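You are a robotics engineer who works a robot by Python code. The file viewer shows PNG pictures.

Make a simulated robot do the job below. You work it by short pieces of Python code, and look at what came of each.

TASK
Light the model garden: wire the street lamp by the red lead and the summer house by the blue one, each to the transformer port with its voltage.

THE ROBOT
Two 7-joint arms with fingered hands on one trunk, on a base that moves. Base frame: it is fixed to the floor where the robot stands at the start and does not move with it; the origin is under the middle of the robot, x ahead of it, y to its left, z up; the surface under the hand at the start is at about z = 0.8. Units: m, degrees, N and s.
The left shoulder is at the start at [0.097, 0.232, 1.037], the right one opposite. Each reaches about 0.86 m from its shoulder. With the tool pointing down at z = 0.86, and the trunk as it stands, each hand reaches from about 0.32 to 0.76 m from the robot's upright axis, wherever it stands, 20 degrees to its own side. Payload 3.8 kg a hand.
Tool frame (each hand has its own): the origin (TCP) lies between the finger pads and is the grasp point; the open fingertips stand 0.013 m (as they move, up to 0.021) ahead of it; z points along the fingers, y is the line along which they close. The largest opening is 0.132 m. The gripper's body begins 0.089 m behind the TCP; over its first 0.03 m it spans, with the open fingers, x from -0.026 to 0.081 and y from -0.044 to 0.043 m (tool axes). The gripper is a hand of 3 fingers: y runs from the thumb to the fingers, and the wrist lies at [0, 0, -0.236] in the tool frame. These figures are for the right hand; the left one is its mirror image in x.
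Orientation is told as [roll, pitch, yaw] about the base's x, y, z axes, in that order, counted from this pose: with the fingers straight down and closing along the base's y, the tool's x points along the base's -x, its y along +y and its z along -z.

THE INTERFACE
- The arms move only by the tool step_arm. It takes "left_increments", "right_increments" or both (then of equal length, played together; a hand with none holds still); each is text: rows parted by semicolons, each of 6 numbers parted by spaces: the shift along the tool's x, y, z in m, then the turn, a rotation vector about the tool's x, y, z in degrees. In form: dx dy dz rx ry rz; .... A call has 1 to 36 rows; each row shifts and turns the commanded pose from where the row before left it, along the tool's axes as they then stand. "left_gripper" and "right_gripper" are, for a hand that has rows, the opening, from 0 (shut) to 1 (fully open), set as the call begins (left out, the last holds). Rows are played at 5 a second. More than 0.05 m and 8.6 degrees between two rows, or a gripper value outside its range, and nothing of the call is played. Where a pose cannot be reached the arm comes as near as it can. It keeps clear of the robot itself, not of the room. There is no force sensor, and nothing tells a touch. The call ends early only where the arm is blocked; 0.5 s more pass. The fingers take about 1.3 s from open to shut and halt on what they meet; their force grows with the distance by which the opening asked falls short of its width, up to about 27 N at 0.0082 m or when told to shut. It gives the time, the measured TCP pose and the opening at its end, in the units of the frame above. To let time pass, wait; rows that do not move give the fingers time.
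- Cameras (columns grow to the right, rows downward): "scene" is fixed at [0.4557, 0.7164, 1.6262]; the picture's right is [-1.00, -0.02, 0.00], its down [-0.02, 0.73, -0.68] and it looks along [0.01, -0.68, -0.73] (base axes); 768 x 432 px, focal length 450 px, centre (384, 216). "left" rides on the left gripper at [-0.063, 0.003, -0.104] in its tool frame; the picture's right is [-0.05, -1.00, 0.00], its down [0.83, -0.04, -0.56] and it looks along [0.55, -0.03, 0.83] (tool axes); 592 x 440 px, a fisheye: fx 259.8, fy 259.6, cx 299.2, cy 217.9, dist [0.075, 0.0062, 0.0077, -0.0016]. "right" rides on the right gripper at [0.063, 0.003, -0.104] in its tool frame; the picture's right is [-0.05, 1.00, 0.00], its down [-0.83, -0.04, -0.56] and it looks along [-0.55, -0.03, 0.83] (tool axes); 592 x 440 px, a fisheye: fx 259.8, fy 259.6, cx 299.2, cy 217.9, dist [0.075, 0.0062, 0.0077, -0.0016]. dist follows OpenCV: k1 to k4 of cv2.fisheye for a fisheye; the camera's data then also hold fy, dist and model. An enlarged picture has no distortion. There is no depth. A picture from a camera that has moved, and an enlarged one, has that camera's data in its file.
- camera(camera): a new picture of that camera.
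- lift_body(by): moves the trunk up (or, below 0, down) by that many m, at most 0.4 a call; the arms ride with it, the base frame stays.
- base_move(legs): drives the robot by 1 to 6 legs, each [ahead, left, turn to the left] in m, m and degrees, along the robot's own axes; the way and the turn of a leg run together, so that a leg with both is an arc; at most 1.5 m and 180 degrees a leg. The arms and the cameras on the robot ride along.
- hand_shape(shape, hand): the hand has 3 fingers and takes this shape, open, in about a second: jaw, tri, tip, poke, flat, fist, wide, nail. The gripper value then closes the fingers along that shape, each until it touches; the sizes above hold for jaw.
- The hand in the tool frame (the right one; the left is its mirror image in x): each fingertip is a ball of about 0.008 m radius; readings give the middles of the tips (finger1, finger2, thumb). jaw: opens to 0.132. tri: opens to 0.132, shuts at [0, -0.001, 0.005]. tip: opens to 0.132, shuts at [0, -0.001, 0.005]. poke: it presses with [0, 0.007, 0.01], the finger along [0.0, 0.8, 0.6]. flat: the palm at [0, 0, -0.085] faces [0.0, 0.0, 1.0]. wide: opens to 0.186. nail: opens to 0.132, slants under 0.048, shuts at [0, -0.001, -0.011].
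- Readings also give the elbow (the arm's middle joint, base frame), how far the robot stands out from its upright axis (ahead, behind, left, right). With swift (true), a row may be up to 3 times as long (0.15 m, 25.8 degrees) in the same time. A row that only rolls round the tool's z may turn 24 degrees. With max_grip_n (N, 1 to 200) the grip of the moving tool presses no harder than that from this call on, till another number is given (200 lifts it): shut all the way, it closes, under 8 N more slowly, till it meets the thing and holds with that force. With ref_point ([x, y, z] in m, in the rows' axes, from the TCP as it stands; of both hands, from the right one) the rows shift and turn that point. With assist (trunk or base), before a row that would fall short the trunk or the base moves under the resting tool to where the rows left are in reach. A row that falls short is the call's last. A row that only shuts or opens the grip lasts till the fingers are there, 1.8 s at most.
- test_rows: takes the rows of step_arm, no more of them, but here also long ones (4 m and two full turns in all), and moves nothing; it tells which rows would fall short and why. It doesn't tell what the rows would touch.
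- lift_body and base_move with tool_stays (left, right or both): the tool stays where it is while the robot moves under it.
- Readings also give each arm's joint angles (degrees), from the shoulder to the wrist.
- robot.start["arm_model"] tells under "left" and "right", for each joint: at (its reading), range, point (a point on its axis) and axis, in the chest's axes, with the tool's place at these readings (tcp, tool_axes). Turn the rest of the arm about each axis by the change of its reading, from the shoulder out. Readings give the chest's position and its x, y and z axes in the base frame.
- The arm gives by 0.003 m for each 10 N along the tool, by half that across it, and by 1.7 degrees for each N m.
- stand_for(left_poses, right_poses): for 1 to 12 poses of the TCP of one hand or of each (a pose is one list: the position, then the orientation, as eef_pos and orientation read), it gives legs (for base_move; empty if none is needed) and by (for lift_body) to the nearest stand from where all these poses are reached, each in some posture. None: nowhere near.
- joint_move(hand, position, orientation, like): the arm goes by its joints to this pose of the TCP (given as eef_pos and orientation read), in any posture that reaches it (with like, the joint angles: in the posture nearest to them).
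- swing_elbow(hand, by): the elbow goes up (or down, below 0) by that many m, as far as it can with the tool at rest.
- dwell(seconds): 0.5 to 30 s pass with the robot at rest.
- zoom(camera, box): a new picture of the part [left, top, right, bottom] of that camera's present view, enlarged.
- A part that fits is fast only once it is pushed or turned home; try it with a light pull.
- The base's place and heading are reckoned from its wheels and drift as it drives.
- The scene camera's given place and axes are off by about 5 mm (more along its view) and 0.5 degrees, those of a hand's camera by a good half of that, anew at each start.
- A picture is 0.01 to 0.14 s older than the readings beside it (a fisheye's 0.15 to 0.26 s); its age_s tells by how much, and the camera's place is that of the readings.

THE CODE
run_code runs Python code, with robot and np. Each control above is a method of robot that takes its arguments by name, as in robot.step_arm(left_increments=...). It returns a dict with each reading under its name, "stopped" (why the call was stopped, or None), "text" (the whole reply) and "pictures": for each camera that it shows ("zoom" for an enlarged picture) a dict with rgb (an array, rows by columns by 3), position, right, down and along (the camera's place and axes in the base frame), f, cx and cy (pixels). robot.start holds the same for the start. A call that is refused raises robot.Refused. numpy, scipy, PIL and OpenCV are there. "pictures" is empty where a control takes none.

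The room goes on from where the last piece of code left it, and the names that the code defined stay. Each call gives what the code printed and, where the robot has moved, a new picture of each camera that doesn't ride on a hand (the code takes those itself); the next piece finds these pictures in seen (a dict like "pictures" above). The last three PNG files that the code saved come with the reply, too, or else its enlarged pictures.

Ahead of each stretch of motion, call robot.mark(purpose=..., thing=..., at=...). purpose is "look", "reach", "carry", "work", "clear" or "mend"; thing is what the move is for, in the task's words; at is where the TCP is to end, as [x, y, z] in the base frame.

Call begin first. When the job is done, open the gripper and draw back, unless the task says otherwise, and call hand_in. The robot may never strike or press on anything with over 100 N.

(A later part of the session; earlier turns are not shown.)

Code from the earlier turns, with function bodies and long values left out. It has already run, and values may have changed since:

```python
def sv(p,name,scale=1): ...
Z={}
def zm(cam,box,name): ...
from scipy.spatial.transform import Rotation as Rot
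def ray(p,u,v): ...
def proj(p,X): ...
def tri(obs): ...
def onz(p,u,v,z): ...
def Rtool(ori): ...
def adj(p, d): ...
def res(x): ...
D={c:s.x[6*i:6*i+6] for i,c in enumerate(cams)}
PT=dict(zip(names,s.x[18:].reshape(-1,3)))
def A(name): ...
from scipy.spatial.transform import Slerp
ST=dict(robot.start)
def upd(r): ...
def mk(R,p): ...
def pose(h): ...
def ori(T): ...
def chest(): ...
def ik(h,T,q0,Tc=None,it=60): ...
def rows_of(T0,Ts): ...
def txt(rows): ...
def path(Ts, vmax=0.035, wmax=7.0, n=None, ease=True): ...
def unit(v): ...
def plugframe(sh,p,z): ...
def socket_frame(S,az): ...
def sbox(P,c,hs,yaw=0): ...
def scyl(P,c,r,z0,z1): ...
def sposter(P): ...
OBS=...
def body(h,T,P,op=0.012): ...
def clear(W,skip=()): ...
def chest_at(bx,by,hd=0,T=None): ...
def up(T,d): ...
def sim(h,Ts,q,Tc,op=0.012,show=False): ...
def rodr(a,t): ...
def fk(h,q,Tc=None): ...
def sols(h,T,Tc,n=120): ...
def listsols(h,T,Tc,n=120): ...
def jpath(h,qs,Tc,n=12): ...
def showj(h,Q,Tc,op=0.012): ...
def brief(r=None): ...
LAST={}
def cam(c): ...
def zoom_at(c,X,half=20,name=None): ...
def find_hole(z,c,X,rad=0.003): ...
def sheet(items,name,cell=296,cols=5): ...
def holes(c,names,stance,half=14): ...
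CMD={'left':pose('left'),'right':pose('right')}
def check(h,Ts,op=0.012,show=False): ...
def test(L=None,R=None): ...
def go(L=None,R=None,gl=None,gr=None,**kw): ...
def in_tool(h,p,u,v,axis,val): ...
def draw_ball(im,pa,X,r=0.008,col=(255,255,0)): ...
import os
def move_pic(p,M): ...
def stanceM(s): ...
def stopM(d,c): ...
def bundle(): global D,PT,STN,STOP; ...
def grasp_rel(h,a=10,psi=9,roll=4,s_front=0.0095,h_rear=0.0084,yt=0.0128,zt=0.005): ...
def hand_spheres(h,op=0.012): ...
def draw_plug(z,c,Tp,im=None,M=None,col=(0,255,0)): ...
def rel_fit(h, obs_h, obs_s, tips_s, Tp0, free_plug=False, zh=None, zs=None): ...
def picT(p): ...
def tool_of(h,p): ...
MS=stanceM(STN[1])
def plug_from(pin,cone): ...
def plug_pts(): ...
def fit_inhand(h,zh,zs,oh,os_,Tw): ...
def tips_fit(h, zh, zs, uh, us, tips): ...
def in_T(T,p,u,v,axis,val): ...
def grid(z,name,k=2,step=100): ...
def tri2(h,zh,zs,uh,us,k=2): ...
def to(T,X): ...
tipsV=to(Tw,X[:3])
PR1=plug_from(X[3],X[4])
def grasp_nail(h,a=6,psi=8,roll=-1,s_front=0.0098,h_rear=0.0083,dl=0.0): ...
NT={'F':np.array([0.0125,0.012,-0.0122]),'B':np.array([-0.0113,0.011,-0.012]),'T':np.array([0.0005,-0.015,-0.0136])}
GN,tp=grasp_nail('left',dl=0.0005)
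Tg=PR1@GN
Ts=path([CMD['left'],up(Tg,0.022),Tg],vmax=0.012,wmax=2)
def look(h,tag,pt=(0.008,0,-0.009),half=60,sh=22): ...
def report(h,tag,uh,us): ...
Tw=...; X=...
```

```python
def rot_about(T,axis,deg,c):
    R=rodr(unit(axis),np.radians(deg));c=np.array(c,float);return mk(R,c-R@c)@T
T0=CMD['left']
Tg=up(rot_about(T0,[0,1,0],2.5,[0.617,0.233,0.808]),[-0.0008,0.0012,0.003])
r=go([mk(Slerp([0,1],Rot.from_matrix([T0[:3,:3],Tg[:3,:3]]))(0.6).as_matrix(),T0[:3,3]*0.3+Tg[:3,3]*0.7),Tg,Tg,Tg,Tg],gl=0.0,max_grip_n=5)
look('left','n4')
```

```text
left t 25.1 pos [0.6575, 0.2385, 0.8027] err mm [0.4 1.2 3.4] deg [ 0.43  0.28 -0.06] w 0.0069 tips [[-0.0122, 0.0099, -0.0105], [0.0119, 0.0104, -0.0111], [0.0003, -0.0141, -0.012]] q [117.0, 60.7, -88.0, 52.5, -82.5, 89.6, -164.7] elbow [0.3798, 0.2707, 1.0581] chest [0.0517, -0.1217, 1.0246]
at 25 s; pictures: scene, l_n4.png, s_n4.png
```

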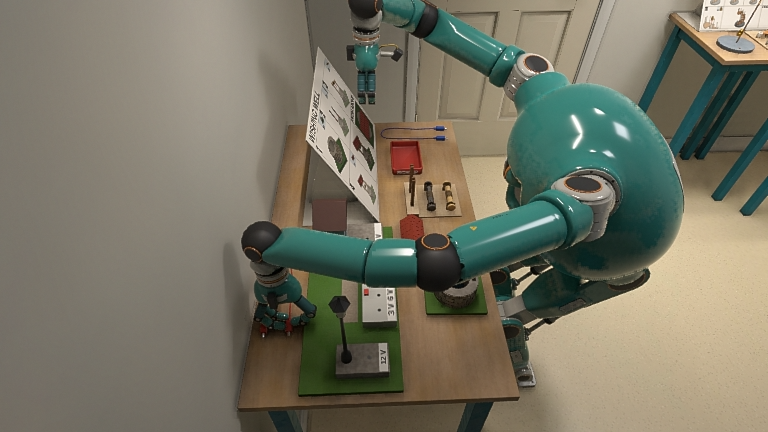

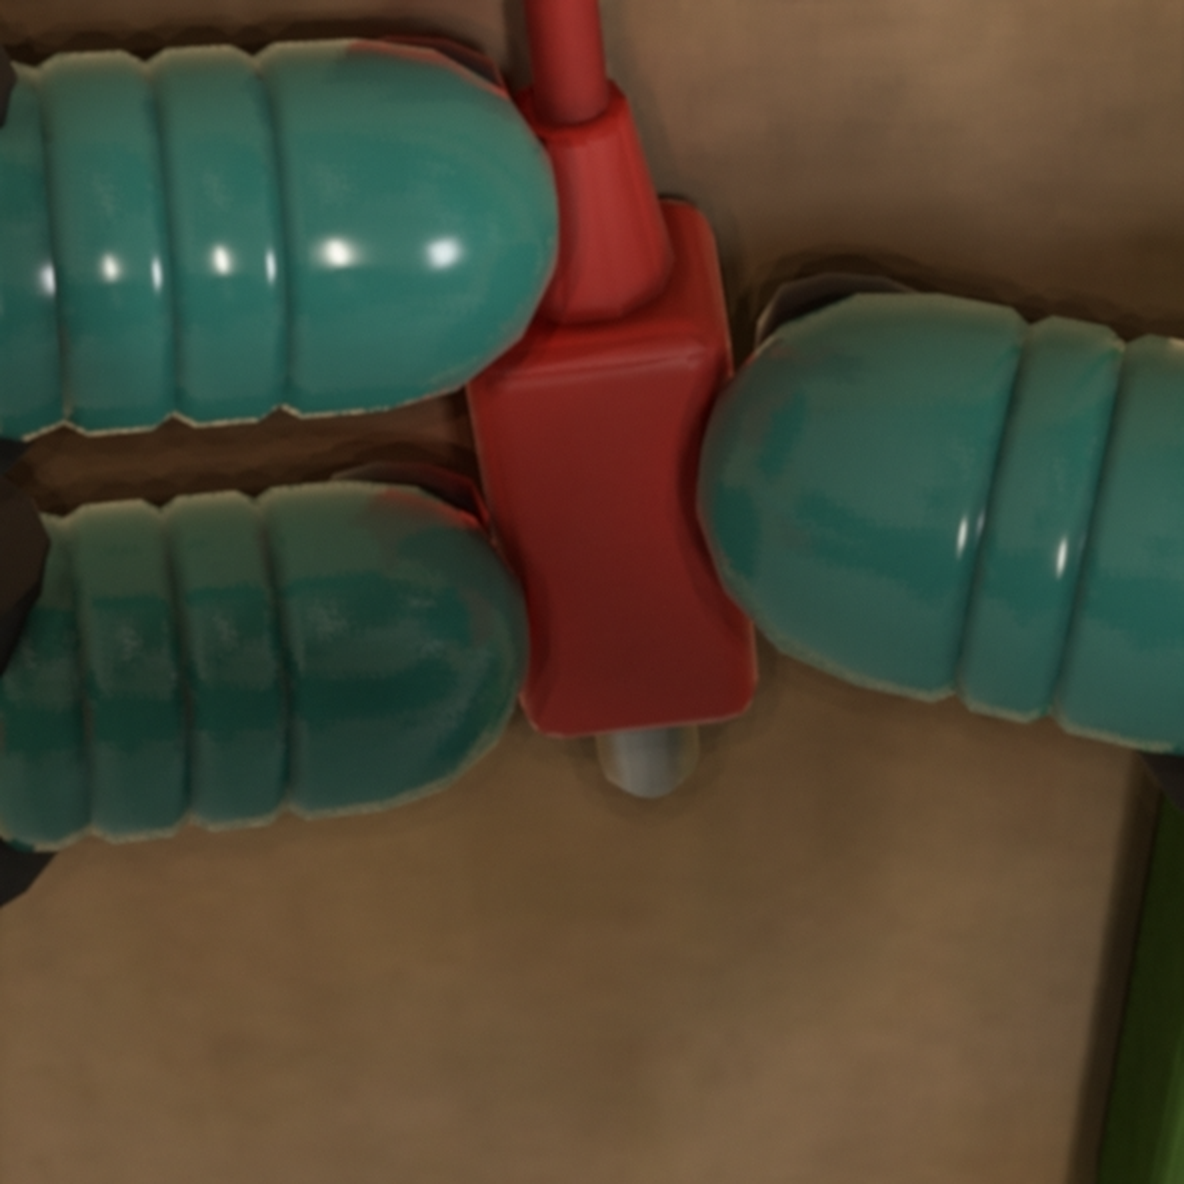

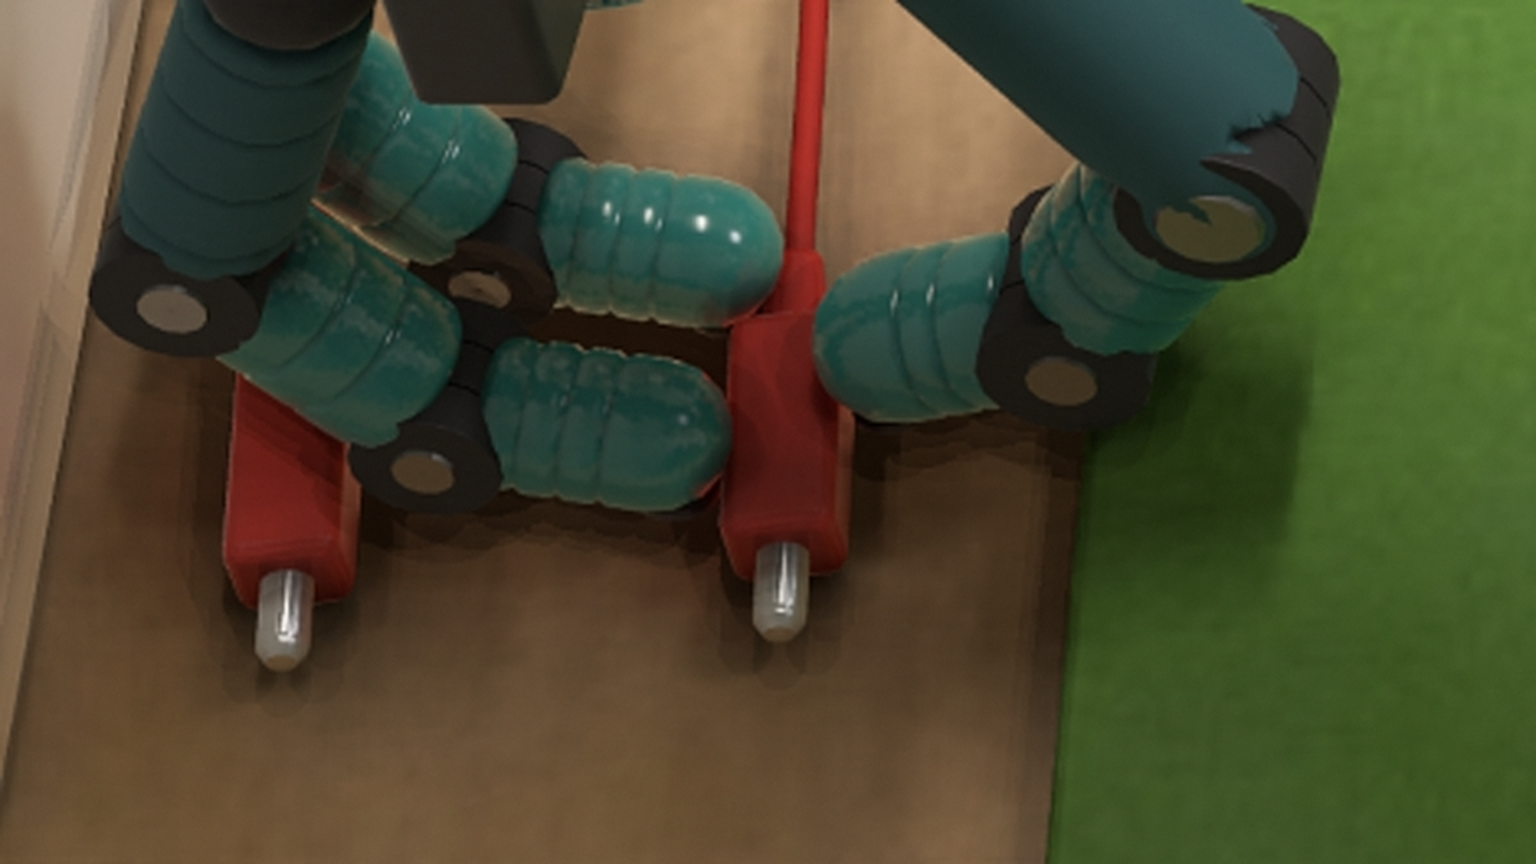

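```python
X,Tw,Pp=report('left','n4',[(372,228),(362,650),(902,495),(647,748),(572,118)],[(705,247),(655,433),(900,336),(780,614),(802,262)])
print(CMD['left'][:3,3],ori(CMD['left']),ST['left_orientation'])
print(robot.test_rows(left_increments='0 0 0 0 0 0')['text'])
T=pose('left');print([(T@np.r_[f,1])[:3] for f in ST['left_fingertips']])
```

```text
plug [0.6543 0.2632 0.8076] [0.659  0.2217 0.8072] 0.041824732746691504
tips s,l,h
 [[ 33.8283   9.0855  11.4359]
 [ 10.6068  12.7727  13.7005]
 [ 18.7486 -12.7021  15.3717]]
tool [[-11.996    9.2879 -13.392 ]
 [ 11.622    9.5179 -13.0796]
 [  0.0542 -14.6095 -14.5283]
 [ 26.483   -5.1515  -2.9265]
 [-14.668    0.7632  -7.5008]] [0.6583 0.2371 0.8014]
[0.6571 0.2373 0.7993] [ -3.5072   5.782  -91.913 ] [-3.8, 6.2, -92.0]
every row is in reach
left fingertips at the last pose, as now bent (base frame): [[0.668, 0.226, 0.809], [0.669, 0.25, 0.811], [0.645, 0.238, 0.813]]
[array([0.6676, 0.2249, 0.8111]), array([0.669 , 0.2488, 0.8143]), array([0.6442, 0.2379, 0.8156])]
at 25 s; pictures: scene
```

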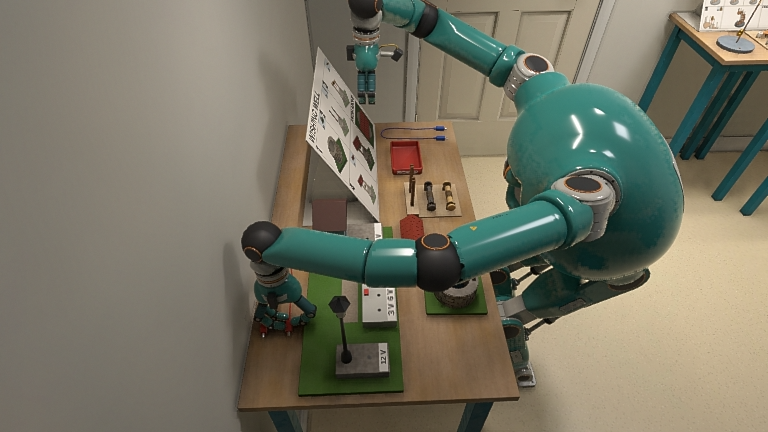

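```python
robot.mark(purpose='carry',thing='red lead plug to the street lamp socket',at=[0.48,0.33,0.86])
T0=CMD['left']
r=go([up(T0,d) for d in(0.004,0.010,0.018,0.026,0.034,0.040)])
look('left','n5')
```

```text
left t 26.7 pos [0.6576, 0.2392, 0.8413] err mm [0.5 1.9 2. ] deg [0.32 0.18 0.03] w 0.0066 tips [[-0.0122, 0.0099, -0.0105], [0.0119, 0.0104, -0.0111], [-0.0003, -0.013, -0.0122]] q [120.5, 61.3, -87.3, 51.6, -82.4, 93.6, -165.6] elbow [0.3791, 0.2695, 1.0768] chest [0.0513, -0.1222, 1.0252]
at 27 s; pictures: scene, l_n5.png, s_n5.png
```

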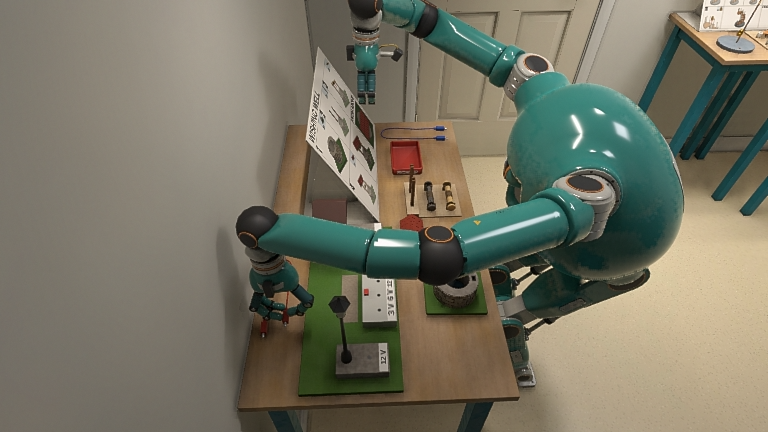

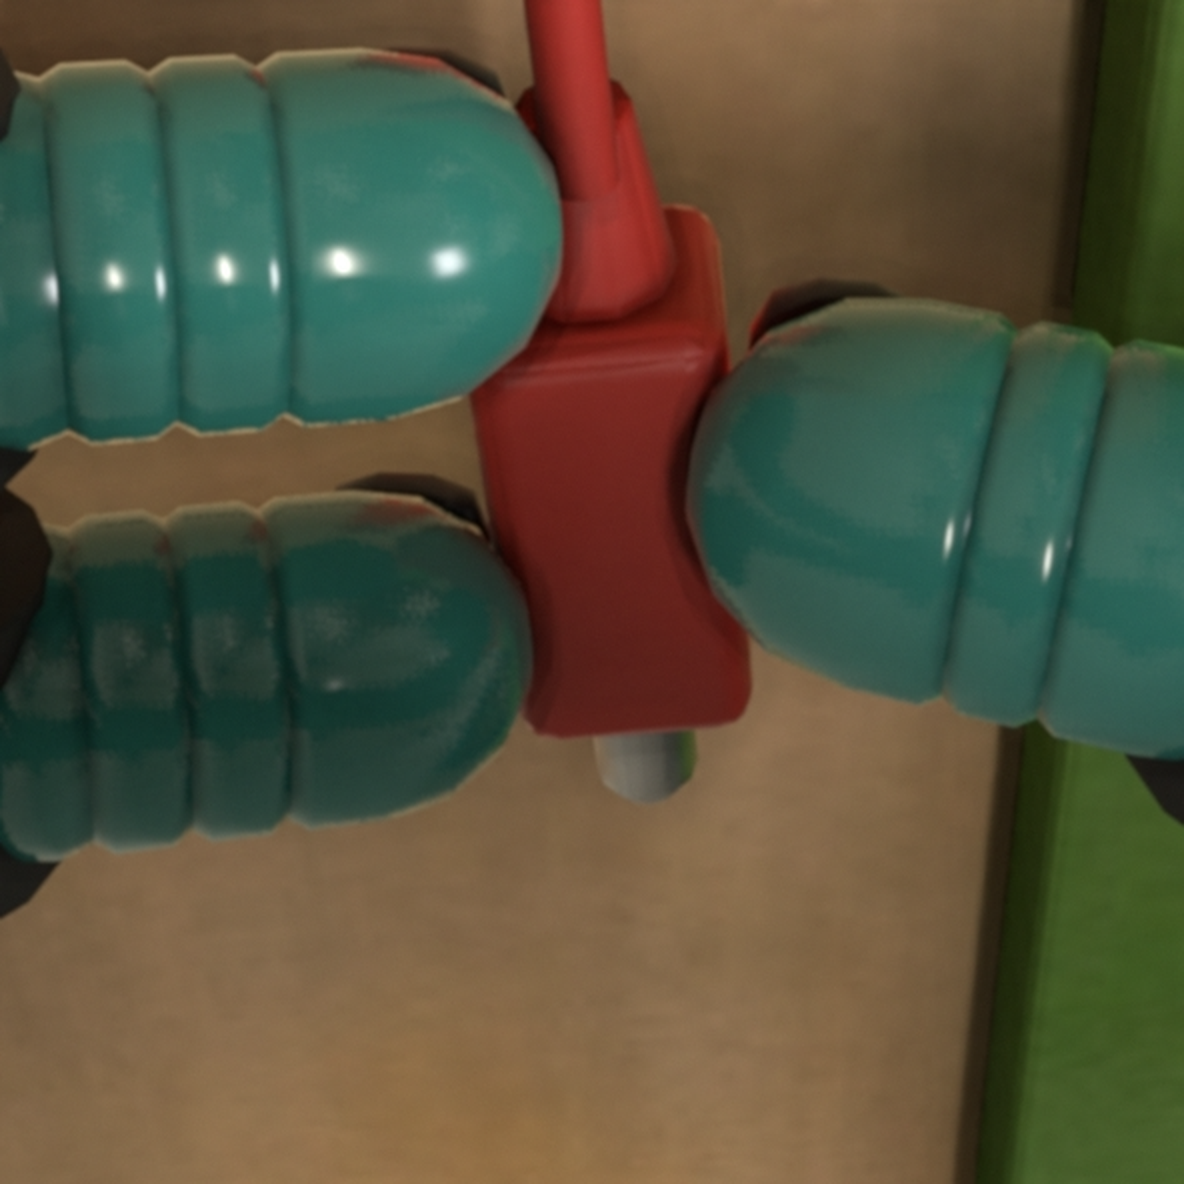

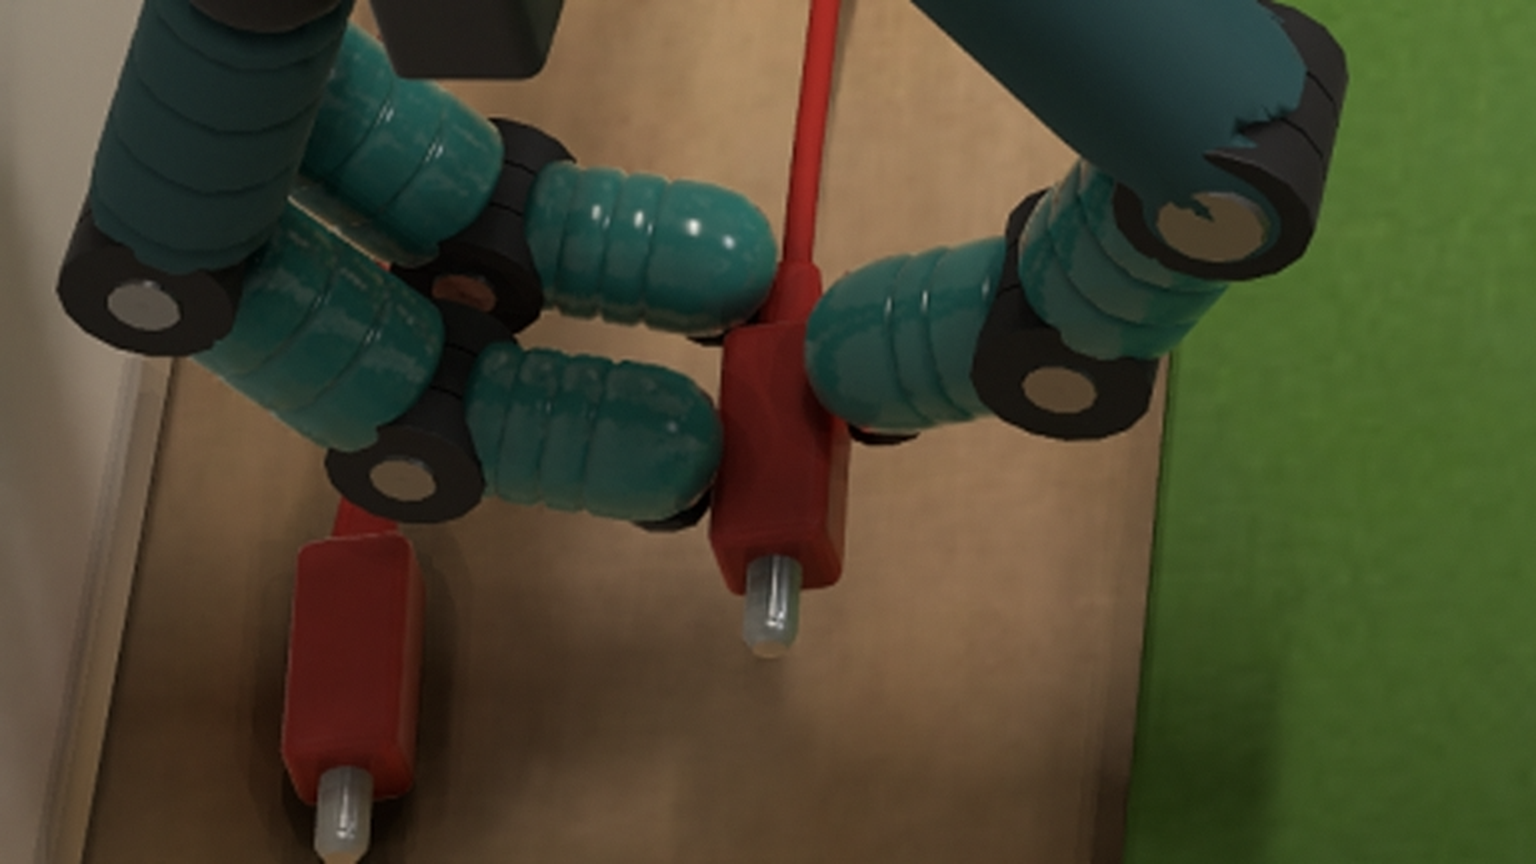

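```python
z=zm('scene',[225,235,345,350],'s_cord');grid(z,'s_cord.png')
sv(LAST['left'],'l.png',2)
X,Tw,Pp=report('left','n5',[(375,237),(365,659),(893,499),(646,753),(568,112)],[(697,254),(645,440),(892,345),(771,630),(798,274)])
```

```text
plug [0.6547 0.2647 0.846 ] [0.6594 0.2231 0.8452] 0.04191761757128404
tips s,l,h
 [[ 33.6522   8.8718  12.162 ]
 [ 10.6609  12.4664  14.445 ]
 [ 18.7713 -12.3145  15.6985]]
tool [[-12.2414   9.7756 -13.8926]
 [ 11.1388  10.0048 -13.663 ]
 [ -0.2841 -13.4445 -14.7069]
 [ 26.1368  -4.3045  -2.9995]
 [-15.1665   1.5426  -7.1144]] [0.6579 0.2389 0.8399]
at 27 s; pictures: s_cord.png, l.png
```

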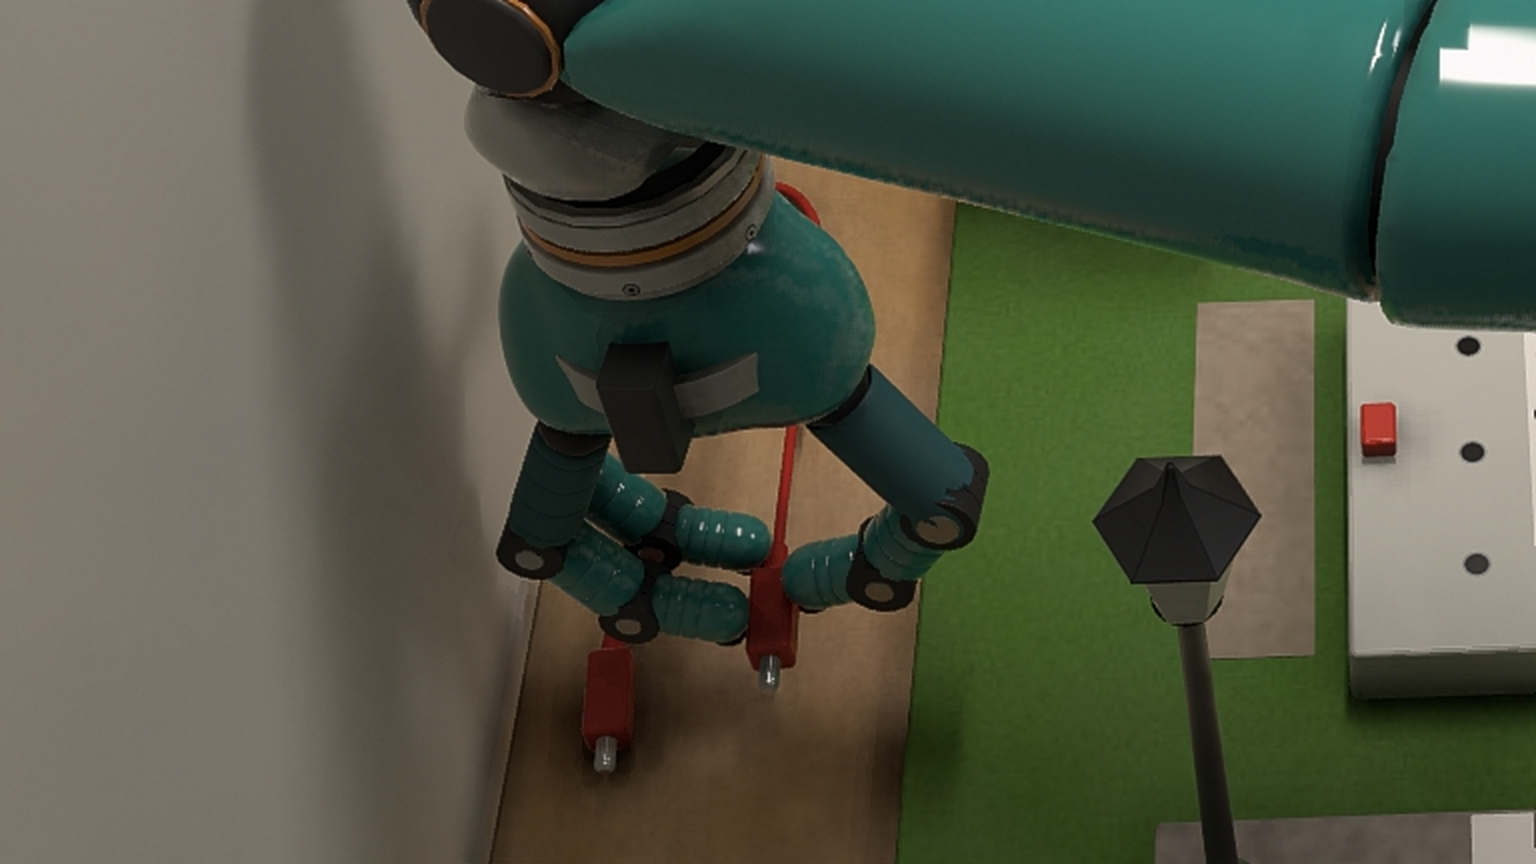

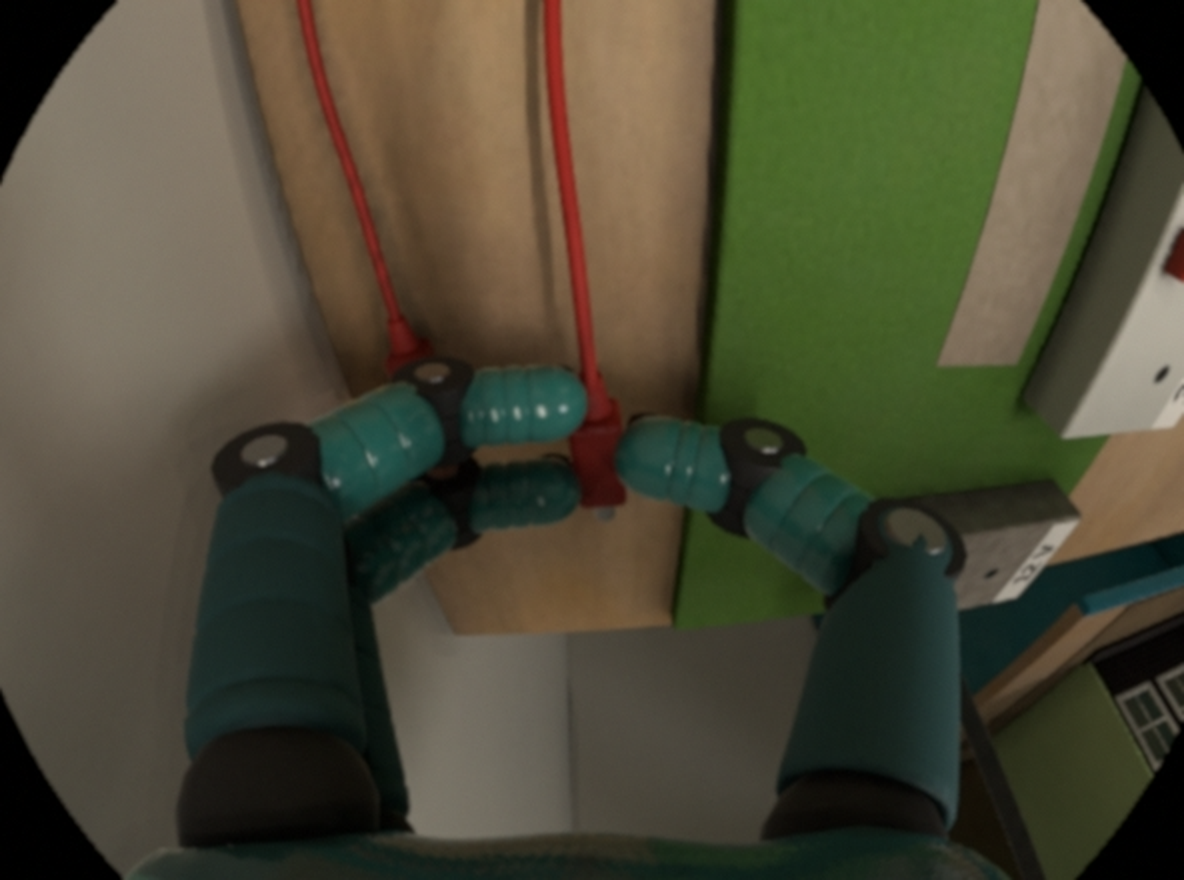

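```python
OBS['wall']=lambda P:(0.739+0.058*(0.22-P[...,1])-P[...,0])
OBS['mat']=lambda P:sbox(P,[0.531,0.174,0.806],[0.097,0.203,0.005],3.3)
def hand_spheres(h,op=0.008):
    sx=-1 if h=='left' else 1;S=[];yt=op/2+0.007
    for x,sg in((0.012,1),(-0.012,1),(0,-1)):
        y0=yt+(0.002 if sg<0 else 0)
        pts=np.array([[y0,-0.012],[y0+0.0215,-0.0185],[y0+0.04,-0.05],[0.031,-0.09]])
        for i in range(3):
            for t in np.linspace(0,1,4): 
                y,z=pts[i]*(1-t)+pts[i+1]*t;S.append([x,sg*y,z,0.008+0.001*(i+t)+(0.001 if sg<0 else 0)])
    for y in(-0.018,0,0.018):
        for z in(-0.105,-0.13): S.append([0,y,z,0.029])
    for z in np.linspace(-0.15,-0.236,5): S.append([0,0,z,0.037])
    S+=[[sx*0.063,0.003,-0.112,0.022],[sx*0.045,0,-0.125,0.015],[-sx*0.032,0,-0.105,0.010],[-sx*0.032,0,-0.125,0.010]]
    return np.array(S)
def G_from(pin,cone,h='left'):
    pin=np.array(pin)/1000;cone=np.array(cone)/1000;p=unit(pin-cone)
    return np.linalg.inv(plugframe(pin-p*0.007,p,[0,0,1]))
G1=G_from([26.3,-4.7,-3.0],[-14.9,1.1,-7.3])
def est(h):
    Ts=[MS@pose(h)]
    if h in LAST: 
        Tp=MS@tool_of(h,LAST[h])
        if np.linalg.norm(Tp[:3,3]-Ts[0][:3,3])<0.004: Ts.append(Tp)
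    return mk(Rot.from_matrix([T[:3,:3] for T in Ts]).mean().as_matrix(),np.mean([T[:3,3] for T in Ts],0))
CMD['left']=est('left');T0=CMD['left']
SL=socket_frame(PT['lamp'],150)@G1
def tool_dir(az_deg,elev_deg,p,roll=0):
    # left hand, camera on top; tool z at heading az, elev below level
    a,e=np.radians(az_deg),np.radians(elev_deg);z=np.array([np.cos(a)*np.cos(e),np.sin(a)*np.cos(e),-np.sin(e)])
    x=np.array([-np.cos(a)*np.sin(e),-np.sin(a)*np.sin(e),-np.cos(e)])
    return mk(np.array([x,np.cross(z,x),z]).T@rodr([0,0,1],np.radians(roll)),p)
W=[T0,tool_dir(-70,78,[0.635,0.225,0.90]),tool_dir(-42,50,[0.55,0.20,0.96]),tool_dir(-36,25,[0.46,0.235,1.0]),mk(SL[:3,:3],[0.40,0.275,1.02])]
Ts=path(W);check('left',Ts,0.008,show=True);test(Ts)
Ts2=path([W[-1],up(SL,[-0.012,0,0.06]),up(SL,0.018),SL]);test(Ts+[up(SL,0.018),SL])
```

```text
[0.6573 0.2385 0.8429] [ 120.   62.  -87.   52.  -82.   94. -165.] 0.0 [0.3768 0.2703 1.0775]
[0.6565 0.2375 0.8484] [ 121.   63.  -86.   52.  -81.   94. -163.] 0.0 [0.3742 0.2743 1.0796]
[0.6546 0.2356 0.8575] [ 121.   64.  -85.   54.  -79.   93. -161.] 0.0 [0.369  0.2818 1.083 ]
[0.6506 0.233  0.8697] [ 121.   67.  -84.   56.  -77.   93. -156.] 0.0 [0.36   0.2939 1.0874]
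[0.6444 0.2297 0.8835] [ 121.   71.  -82.   60.  -74.   91. -150.] 0.0 [0.3471 0.3099 1.0918]
[0.6372 0.2261 0.8964] [ 120.   75.  -80.   64.  -71.   89. -144.] 0.0 [0.3321 0.3264 1.0953]
[0.6288 0.222  0.9082] [ 120.   80.  -78.   71.  -69.   85. -138.] 0.0 [0.3123 0.3453 1.0982]
[0.6173 0.2166 0.919 ] [ 119.   85.  -77.   78.  -67.   80. -131.] 0.0 [0.2881 0.3646 1.101 ]
[0.6032 0.2109 0.9292] [ 117.   91.  -76.   86.  -65.   75. -125.] 0.0 [0.2609 0.382  1.104 ]
[0.5872 0.2056 0.9391] [ 116.   97.  -75.   94.  -64.   68. -119.] 0.0 [0.2312 0.3968 1.1077]
[0.5698 0.2017 0.949 ] [ 115.  103.  -74.  102.  -63.   62. -113.] 0.0 [0.1992 0.4085 1.1119]
[0.5515 0.2    0.9591] [ 115.  109.  -74.  110.  -62.   55. -107.] 0.0 [0.1652 0.4167 1.1165]
[0.5305 0.2034 0.9701] [ 113.  117.  -75.  116.  -58.   46. -109.] 0.0 [0.1222 0.4215 1.1215]
[0.5056 0.2127 0.9815] [ 114.  126.  -78.  122.  -51.   38. -116.] 0.0001 [0.0737 0.4205 1.1246]
[0.48   0.2248 0.9922] [ 118.  134.  -85.  126.  -43.   33. -126.] 0.0 [0.0268 0.4151 1.1183]
[0.4569 0.2366 1.0011] [ 124.  142.  -92.  130.  -36.   31. -136.] 0.0 [-0.014   0.4076  1.0985]
[0.4364 0.2484 1.0086] [ 112.  147.  -90.  132.   -6.   26. -169.] 0.0048 [-0.0413  0.3875  1.1266]
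[0.4201 0.2594 1.014 ] [ 120.  147.  -97.  130.   -7.   27. -172.] 0.0277 [-0.0429  0.3944  1.101 ]
[0.4091 0.2677 1.0175] [ 126.  147. -100.  128.   -9.   28. -172.] 0.0453 [-0.0418  0.3984  1.0846]
[0.4026 0.2728 1.0193] [ 128.  147. -102.  127.  -10.   29. -172.] 0.056 [-0.0407  0.4003  1.0763]
[0.4   0.275 1.02 ] [ 129.  147. -102.  126.  -10.   29. -172.] 0.0605 [-0.0401  0.401   1.073 ]
left n 21 sim [ 129.  147. -102.  126.  -10.   29. -172.] 0.0605 [-0.0401  0.401   1.073 ] {'fing': ('wall', 0.016), 'hand': ('lantern', 0.014), 'arm': ('lantern', 0.028)}
['every row is in reach']
['every row is in reach']
at 27 s; pictures: scene
```

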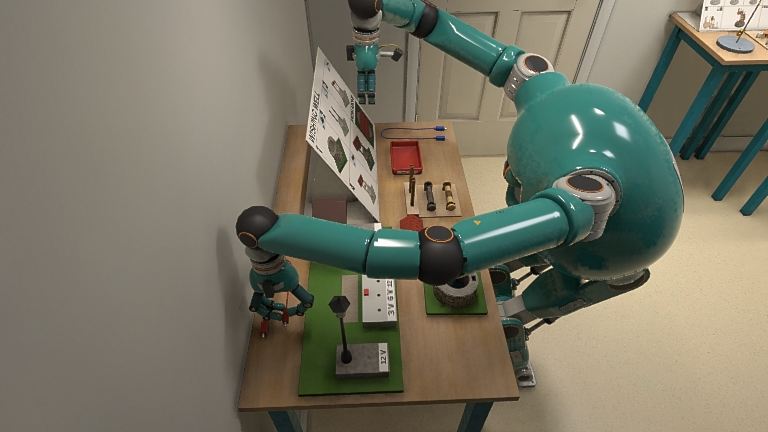

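```python
SL=socket_frame(PT['lamp'],163)@G1;print(SL[:3,2],SL[:3,3])
W=[T0,tool_dir(-66,79,[0.635,0.22,0.90]),tool_dir(-32,62,[0.53,0.19,0.955]),tool_dir(-16,48,[0.44,0.225,0.985],-4),tool_dir(-12,40,[0.385,0.27,0.99],-6)]
Ts=path(W);W2=[W[-1],tool_dir(-13,22,[0.44,0.31,0.935],-7),up(SL,0.018)];Ts2=path(W2)
check('left',Ts+Ts2,0.008,show=True);test(Ts+Ts2)
rear=(W[-1]@np.linalg.inv(G1)@[-0.0253,0,0,1])[:3];print(rear,np.linalg.norm(rear-[0.709,0.236,0.808]))
```

```text
[ 0.9512 -0.2908 -0.1028] [0.4933 0.3232 0.8581]
[0.6575 0.2384 0.8428] [ 120.   62.  -87.   52.  -82.   94. -165.] 0.0 [0.3771 0.2699 1.0774]
[0.6572 0.2371 0.848 ] [ 121.   62.  -86.   52.  -81.   94. -163.] 0.0 [0.375  0.273  1.0794]
[0.6558 0.2348 0.8565] [ 121.   64.  -85.   53.  -80.   93. -160.] 0.0 [0.3705 0.2794 1.0827]
[0.6523 0.2314 0.868 ] [ 121.   66.  -84.   56.  -77.   93. -155.] 0.0 [0.3624 0.2905 1.0872]
[0.6467 0.2273 0.8806] [ 121.   70.  -82.   60.  -75.   91. -148.] 0.0 [0.3509 0.3051 1.0918]
[0.6399 0.223  0.8926] [ 121.   73.  -81.   64.  -73.   90. -141.] 0.0 [0.3374 0.3203 1.0957]
[0.6321 0.2183 0.9037] [ 121.   77.  -80.   70.  -71.   87. -134.] 0.0 [0.3218 0.3358 1.0996]
[0.6195 0.2122 0.9142] [ 121.   82.  -79.   78.  -70.   83. -125.] 0.0 [0.3016 0.3528 1.1044]
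[0.6022 0.2052 0.9242] [ 121.   87.  -78.   86.  -70.   80. -115.] 0.0 [0.2781 0.3694 1.1091]
[0.5818 0.1984 0.9338] [ 122.   93.  -78.   95.  -71.   76. -105.] 0.0 [0.2523 0.3843 1.1136]
[0.5595 0.1931 0.943 ] [122.  98. -77. 104. -72.  72. -96.] 0.0 [0.225  0.3969 1.1173]
[0.5371 0.1902 0.9521] [123. 103. -76. 112. -73.  69. -86.] 0.0 [0.1969 0.407  1.12  ]
[0.5146 0.1918 0.9614] [123. 109. -75. 119. -75.  66. -78.] 0.0 [0.1638 0.4156 1.1214]
[0.4897 0.2001 0.9714] [124. 117. -75. 127. -77.  63. -71.] 0.0 [0.123  0.4217 1.1209]
[0.4634 0.2125 0.98  ] [124. 125. -74. 133. -78.  60. -66.] 0.0 [0.0771 0.4229 1.1177]
[0.4374 0.2264 0.9854] [125. 133. -74. 139. -79.  57. -63.] 0.0 [0.0289 0.4176 1.1109]
[0.4149 0.2425 0.9882] [127. 142. -76. 142. -77.  54. -66.] 0.0 [-0.0162  0.4066  1.0993]
[0.3988 0.2568 0.9895] [141. 147. -85. 143. -80.  60. -68.] 0.0001 [-0.0332  0.4061  1.0513]
[0.389  0.2661 0.9899] [141. 147. -84. 143. -80.  61. -67.] 0.0137 [-0.0114  0.4134  1.0107]
[0.385 0.27  0.99 ] [141. 147. -83. 143. -80.  61. -67.] 0.0192 [-0.0116  0.4134  1.0109]
[0.3905 0.2748 0.9846] [141. 147. -86. 143. -82.  58. -67.] 0.0247 [-0.0108  0.4135  1.0097]
[0.4057 0.2878 0.9698] [141. 147. -96. 141. -88.  48. -69.] 0.0328 [-0.0421  0.3971  1.0908]
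[0.4231 0.301  0.9524] [111. 147. -93. 139. -86.  13. -76.] 0.028 [-0.0276  0.3732  1.1719]
[0.439  0.3096 0.936 ] [ 93. 147. -93. 138. -98. -11. -66.] 0.0058 [-0.0109  0.3636  1.1985]
[0.4538 0.3147 0.9204] [  99.  143. -102.  136.  -94.  -14.  -79.] 0.0 [-0.0181  0.3881  1.1513]
[0.4676 0.3189 0.9054] [ 102.  138. -109.  132.  -93.  -21.  -87.] 0.0 [0.0033 0.4024 1.1364]
[0.4804 0.3219 0.8911] [ 104.  133. -115.  128.  -95.  -30.  -93.] 0.0 [0.0293 0.4135 1.1255]
[0.4901 0.3231 0.8799] [ 105.  128. -119.  124.  -95.  -37.  -96.] 0.0 [0.0531 0.4205 1.1173]
[0.4933 0.3232 0.8761] [ 105.  127. -121.  123.  -96.  -40.  -98.] 0.0 [0.062  0.4224 1.1146]
left n 29 sim [ 105.  127. -121.  123.  -96.  -40.  -98.] 0.0328 [0.062  0.4224 1.1146] {'fing': ('wall', 0.016), 'hand': ('wall', 0.027), 'arm': ('lantern', 0.029)}
['every row is in reach']
[0.3838 0.2706 0.9983] 0.3783649090590639
at 27 s; pictures: scene
```

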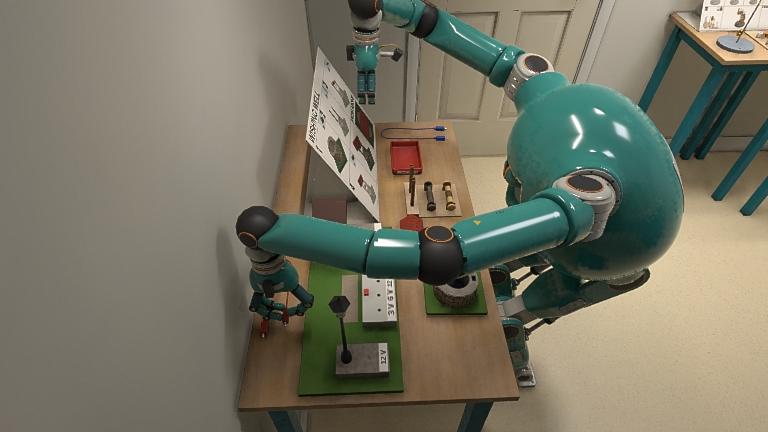

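```python
W=[T0,tool_dir(-68,79,[0.64,0.222,0.90]),tool_dir(-38,58,[0.555,0.20,0.99]),tool_dir(-20,36,[0.485,0.225,1.07],-4),tool_dir(-14,24,[0.45,0.25,1.10],-6)]
Ts=path(W);W2=[W[-1],tool_dir(-14,17,[0.455,0.29,1.01],-7),tool_dir(-15,9,[0.478,0.317,0.925],-8),up(SL,0.018)];Ts2=path(W2)
check('left',Ts+Ts2,0.008,show=True);test(Ts+Ts2)
rear=(W[-1]@np.linalg.inv(G1)@[-0.0253,0,0,1])[:3];print(rear,np.linalg.norm(rear-[0.705,0.27,0.805]))
```

```text
[0.6575 0.2383 0.8425] [ 120.   62.  -87.   52.  -82.   94. -165.] 0.0 [0.3771 0.27   1.0772]
[0.6572 0.2369 0.8472] [ 121.   63.  -86.   52.  -81.   93. -163.] 0.0 [0.3748 0.2734 1.079 ]
[0.6559 0.2345 0.8553] [ 121.   64.  -85.   53.  -79.   93. -160.] 0.0 [0.3702 0.2802 1.082 ]
[0.6528 0.2311 0.867 ] [ 121.   67.  -84.   56.  -77.   92. -155.] 0.0 [0.3619 0.2915 1.0862]
[0.6478 0.2271 0.881 ] [ 121.   70.  -82.   59.  -75.   91. -148.] 0.0 [0.3503 0.3061 1.091 ]
[0.6418 0.2232 0.8957] [ 121.   74.  -80.   63.  -72.   89. -142.] 0.0 [0.3367 0.3212 1.0956]
[0.6337 0.2188 0.9111] [ 121.   78.  -79.   70.  -70.   86. -134.] 0.0 [0.3187 0.3385 1.1007]
[0.62   0.2134 0.9275] [ 121.   84.  -78.   78.  -69.   83. -126.] 0.0 [0.2952 0.3575 1.1063]
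[0.6026 0.208  0.9446] [ 121.   89.  -76.   86.  -68.   79. -117.] 0.0 [0.2685 0.3751 1.1118]
[0.5835 0.2034 0.9621] [ 122.   95.  -75.   94.  -68.   75. -109.] 0.0 [0.2401 0.3899 1.1166]
[0.5648 0.2005 0.9798] [ 123.  100.  -74.  101.  -68.   71. -101.] 0.0 [0.2117 0.4015 1.1204]
[0.5484 0.2003 0.9975] [123. 106. -73. 108. -68.  68. -94.] 0.0 [0.1824 0.4106 1.1226]
[0.5327 0.2036 1.016 ] [124. 112. -72. 114. -69.  64. -88.] 0.0 [0.1503 0.4177 1.1232]
[0.5171 0.2094 1.0348] [125. 117. -71. 119. -70.  60. -82.] 0.0 [0.1179 0.4218 1.1222]
[0.5012 0.2169 1.0531] [126. 123. -70. 124. -72.  56. -76.] 0.0 [0.0855 0.4229 1.1193]
[0.485 0.225 1.07 ] [127. 129. -69. 128. -73.  53. -71.] 0.0 [0.0535 0.4212 1.1146]
[0.4702 0.2342 1.0836] [128. 134. -69. 132. -75.  49. -68.] 0.0 [0.0214 0.4168 1.1071]
[0.4593 0.2425 1.0926] [129. 139. -70. 134. -75.  46. -67.] 0.0 [-0.0014  0.4118  1.0999]
[0.4527 0.2478 1.0979] [130. 141. -70. 135. -76.  44. -66.] 0.0 [-0.0146  0.4082  1.0949]
[0.45 0.25 1.1 ] [130. 142. -70. 136. -76.  43. -66.] 0.0 [-0.0199  0.4066  1.0927]
[0.45   0.2535 1.0931] [130. 144. -72. 137. -77.  41. -67.] 0.0 [-0.0251  0.405   1.09  ]
[0.4505 0.2629 1.0739] [130. 146. -78. 138. -78.  36. -70.] 0.0 [-0.0377  0.4006  1.0831]
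[0.4521 0.2756 1.0459] [146. 147. -95. 138. -88.  38. -70.] 0.0094 [-0.0403  0.4002  1.0777]
[0.4543 0.2872 1.0174] [115. 147. -88. 138. -83.  11. -74.] 0.0168 [-0.0397  0.4011  1.0738]
[0.4588 0.2981 0.988 ] [ 97. 147. -89. 137. -98. -11. -63.] 0.0061 [-0.0356  0.3799  1.1517]
[0.4675 0.3086 0.9575] [ 102.  144. -100.  135.  -95.  -16.  -72.] 0.0 [-0.0201  0.3896  1.1463]
[0.4764 0.316  0.9303] [ 104.  139. -108.  132.  -94.  -24.  -78.] 0.0 [0.0022 0.4033 1.1331]
[0.4829 0.3197 0.9086] [ 105.  134. -114.  128.  -94.  -30.  -85.] 0.0 [0.0232 0.4121 1.1253]
[0.4886 0.3222 0.8901] [ 105.  130. -118.  125.  -95.  -35.  -92.] 0.0 [0.0435 0.4184 1.119 ]
[0.4922 0.3231 0.8795] [ 106.  128. -121.  123.  -96.  -38.  -96.] 0.0 [0.0568 0.4216 1.1151]
[0.4933 0.3232 0.8761] [ 106.  127. -121.  123.  -96.  -39.  -97.] 0.0001 [0.0612 0.4225 1.1138]
left n 31 sim [ 106.  127. -121.  123.  -96.  -39.  -97.] 0.0168 [0.0612 0.4225 1.1138] {'fing': ('wall', 0.016), 'hand': ('wall', 0.027), 'arm': ('lantern', 0.028)}
['every row is in reach']
[0.4467 0.2512 1.1076] 0.39832478313722264
at 27 s; pictures: scene
```

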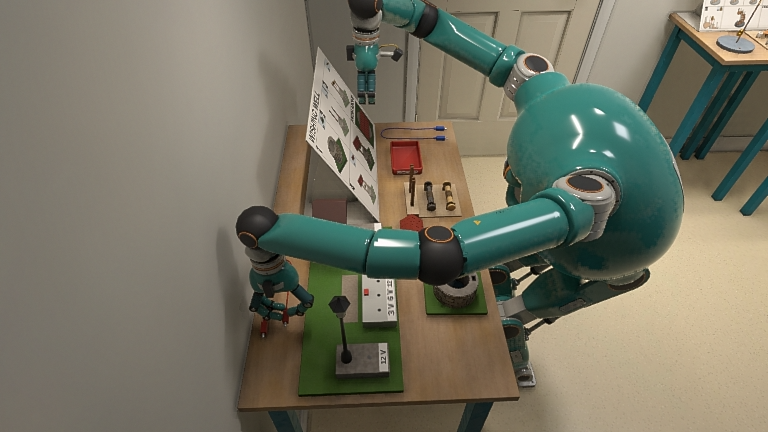

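```python
r=go(Ts)
look('left','d1')
z=zm('scene',[225,215,425,375],'s_cord');grid(z,'s_cord.png');os.remove('s_d1.png')
```

```text
left t 30.9 pos [0.4493, 0.2491, 1.099] err mm [-0.7 -0.9 -1. ] deg [-0.25  0.1  -0.22] w 0.0063 tips [[-0.0122, 0.0099, -0.0105], [0.0119, 0.0104, -0.0111], [-0.0003, -0.013, -0.0122]] q [132.0, 142.3, -71.3, 136.0, -76.2, 44.3, -65.9] elbow [-0.0175, 0.4075, 1.0889] chest [0.0514, -0.1222, 1.0247]
at 31 s; pictures: scene, l_d1.png, s_cord.png
```

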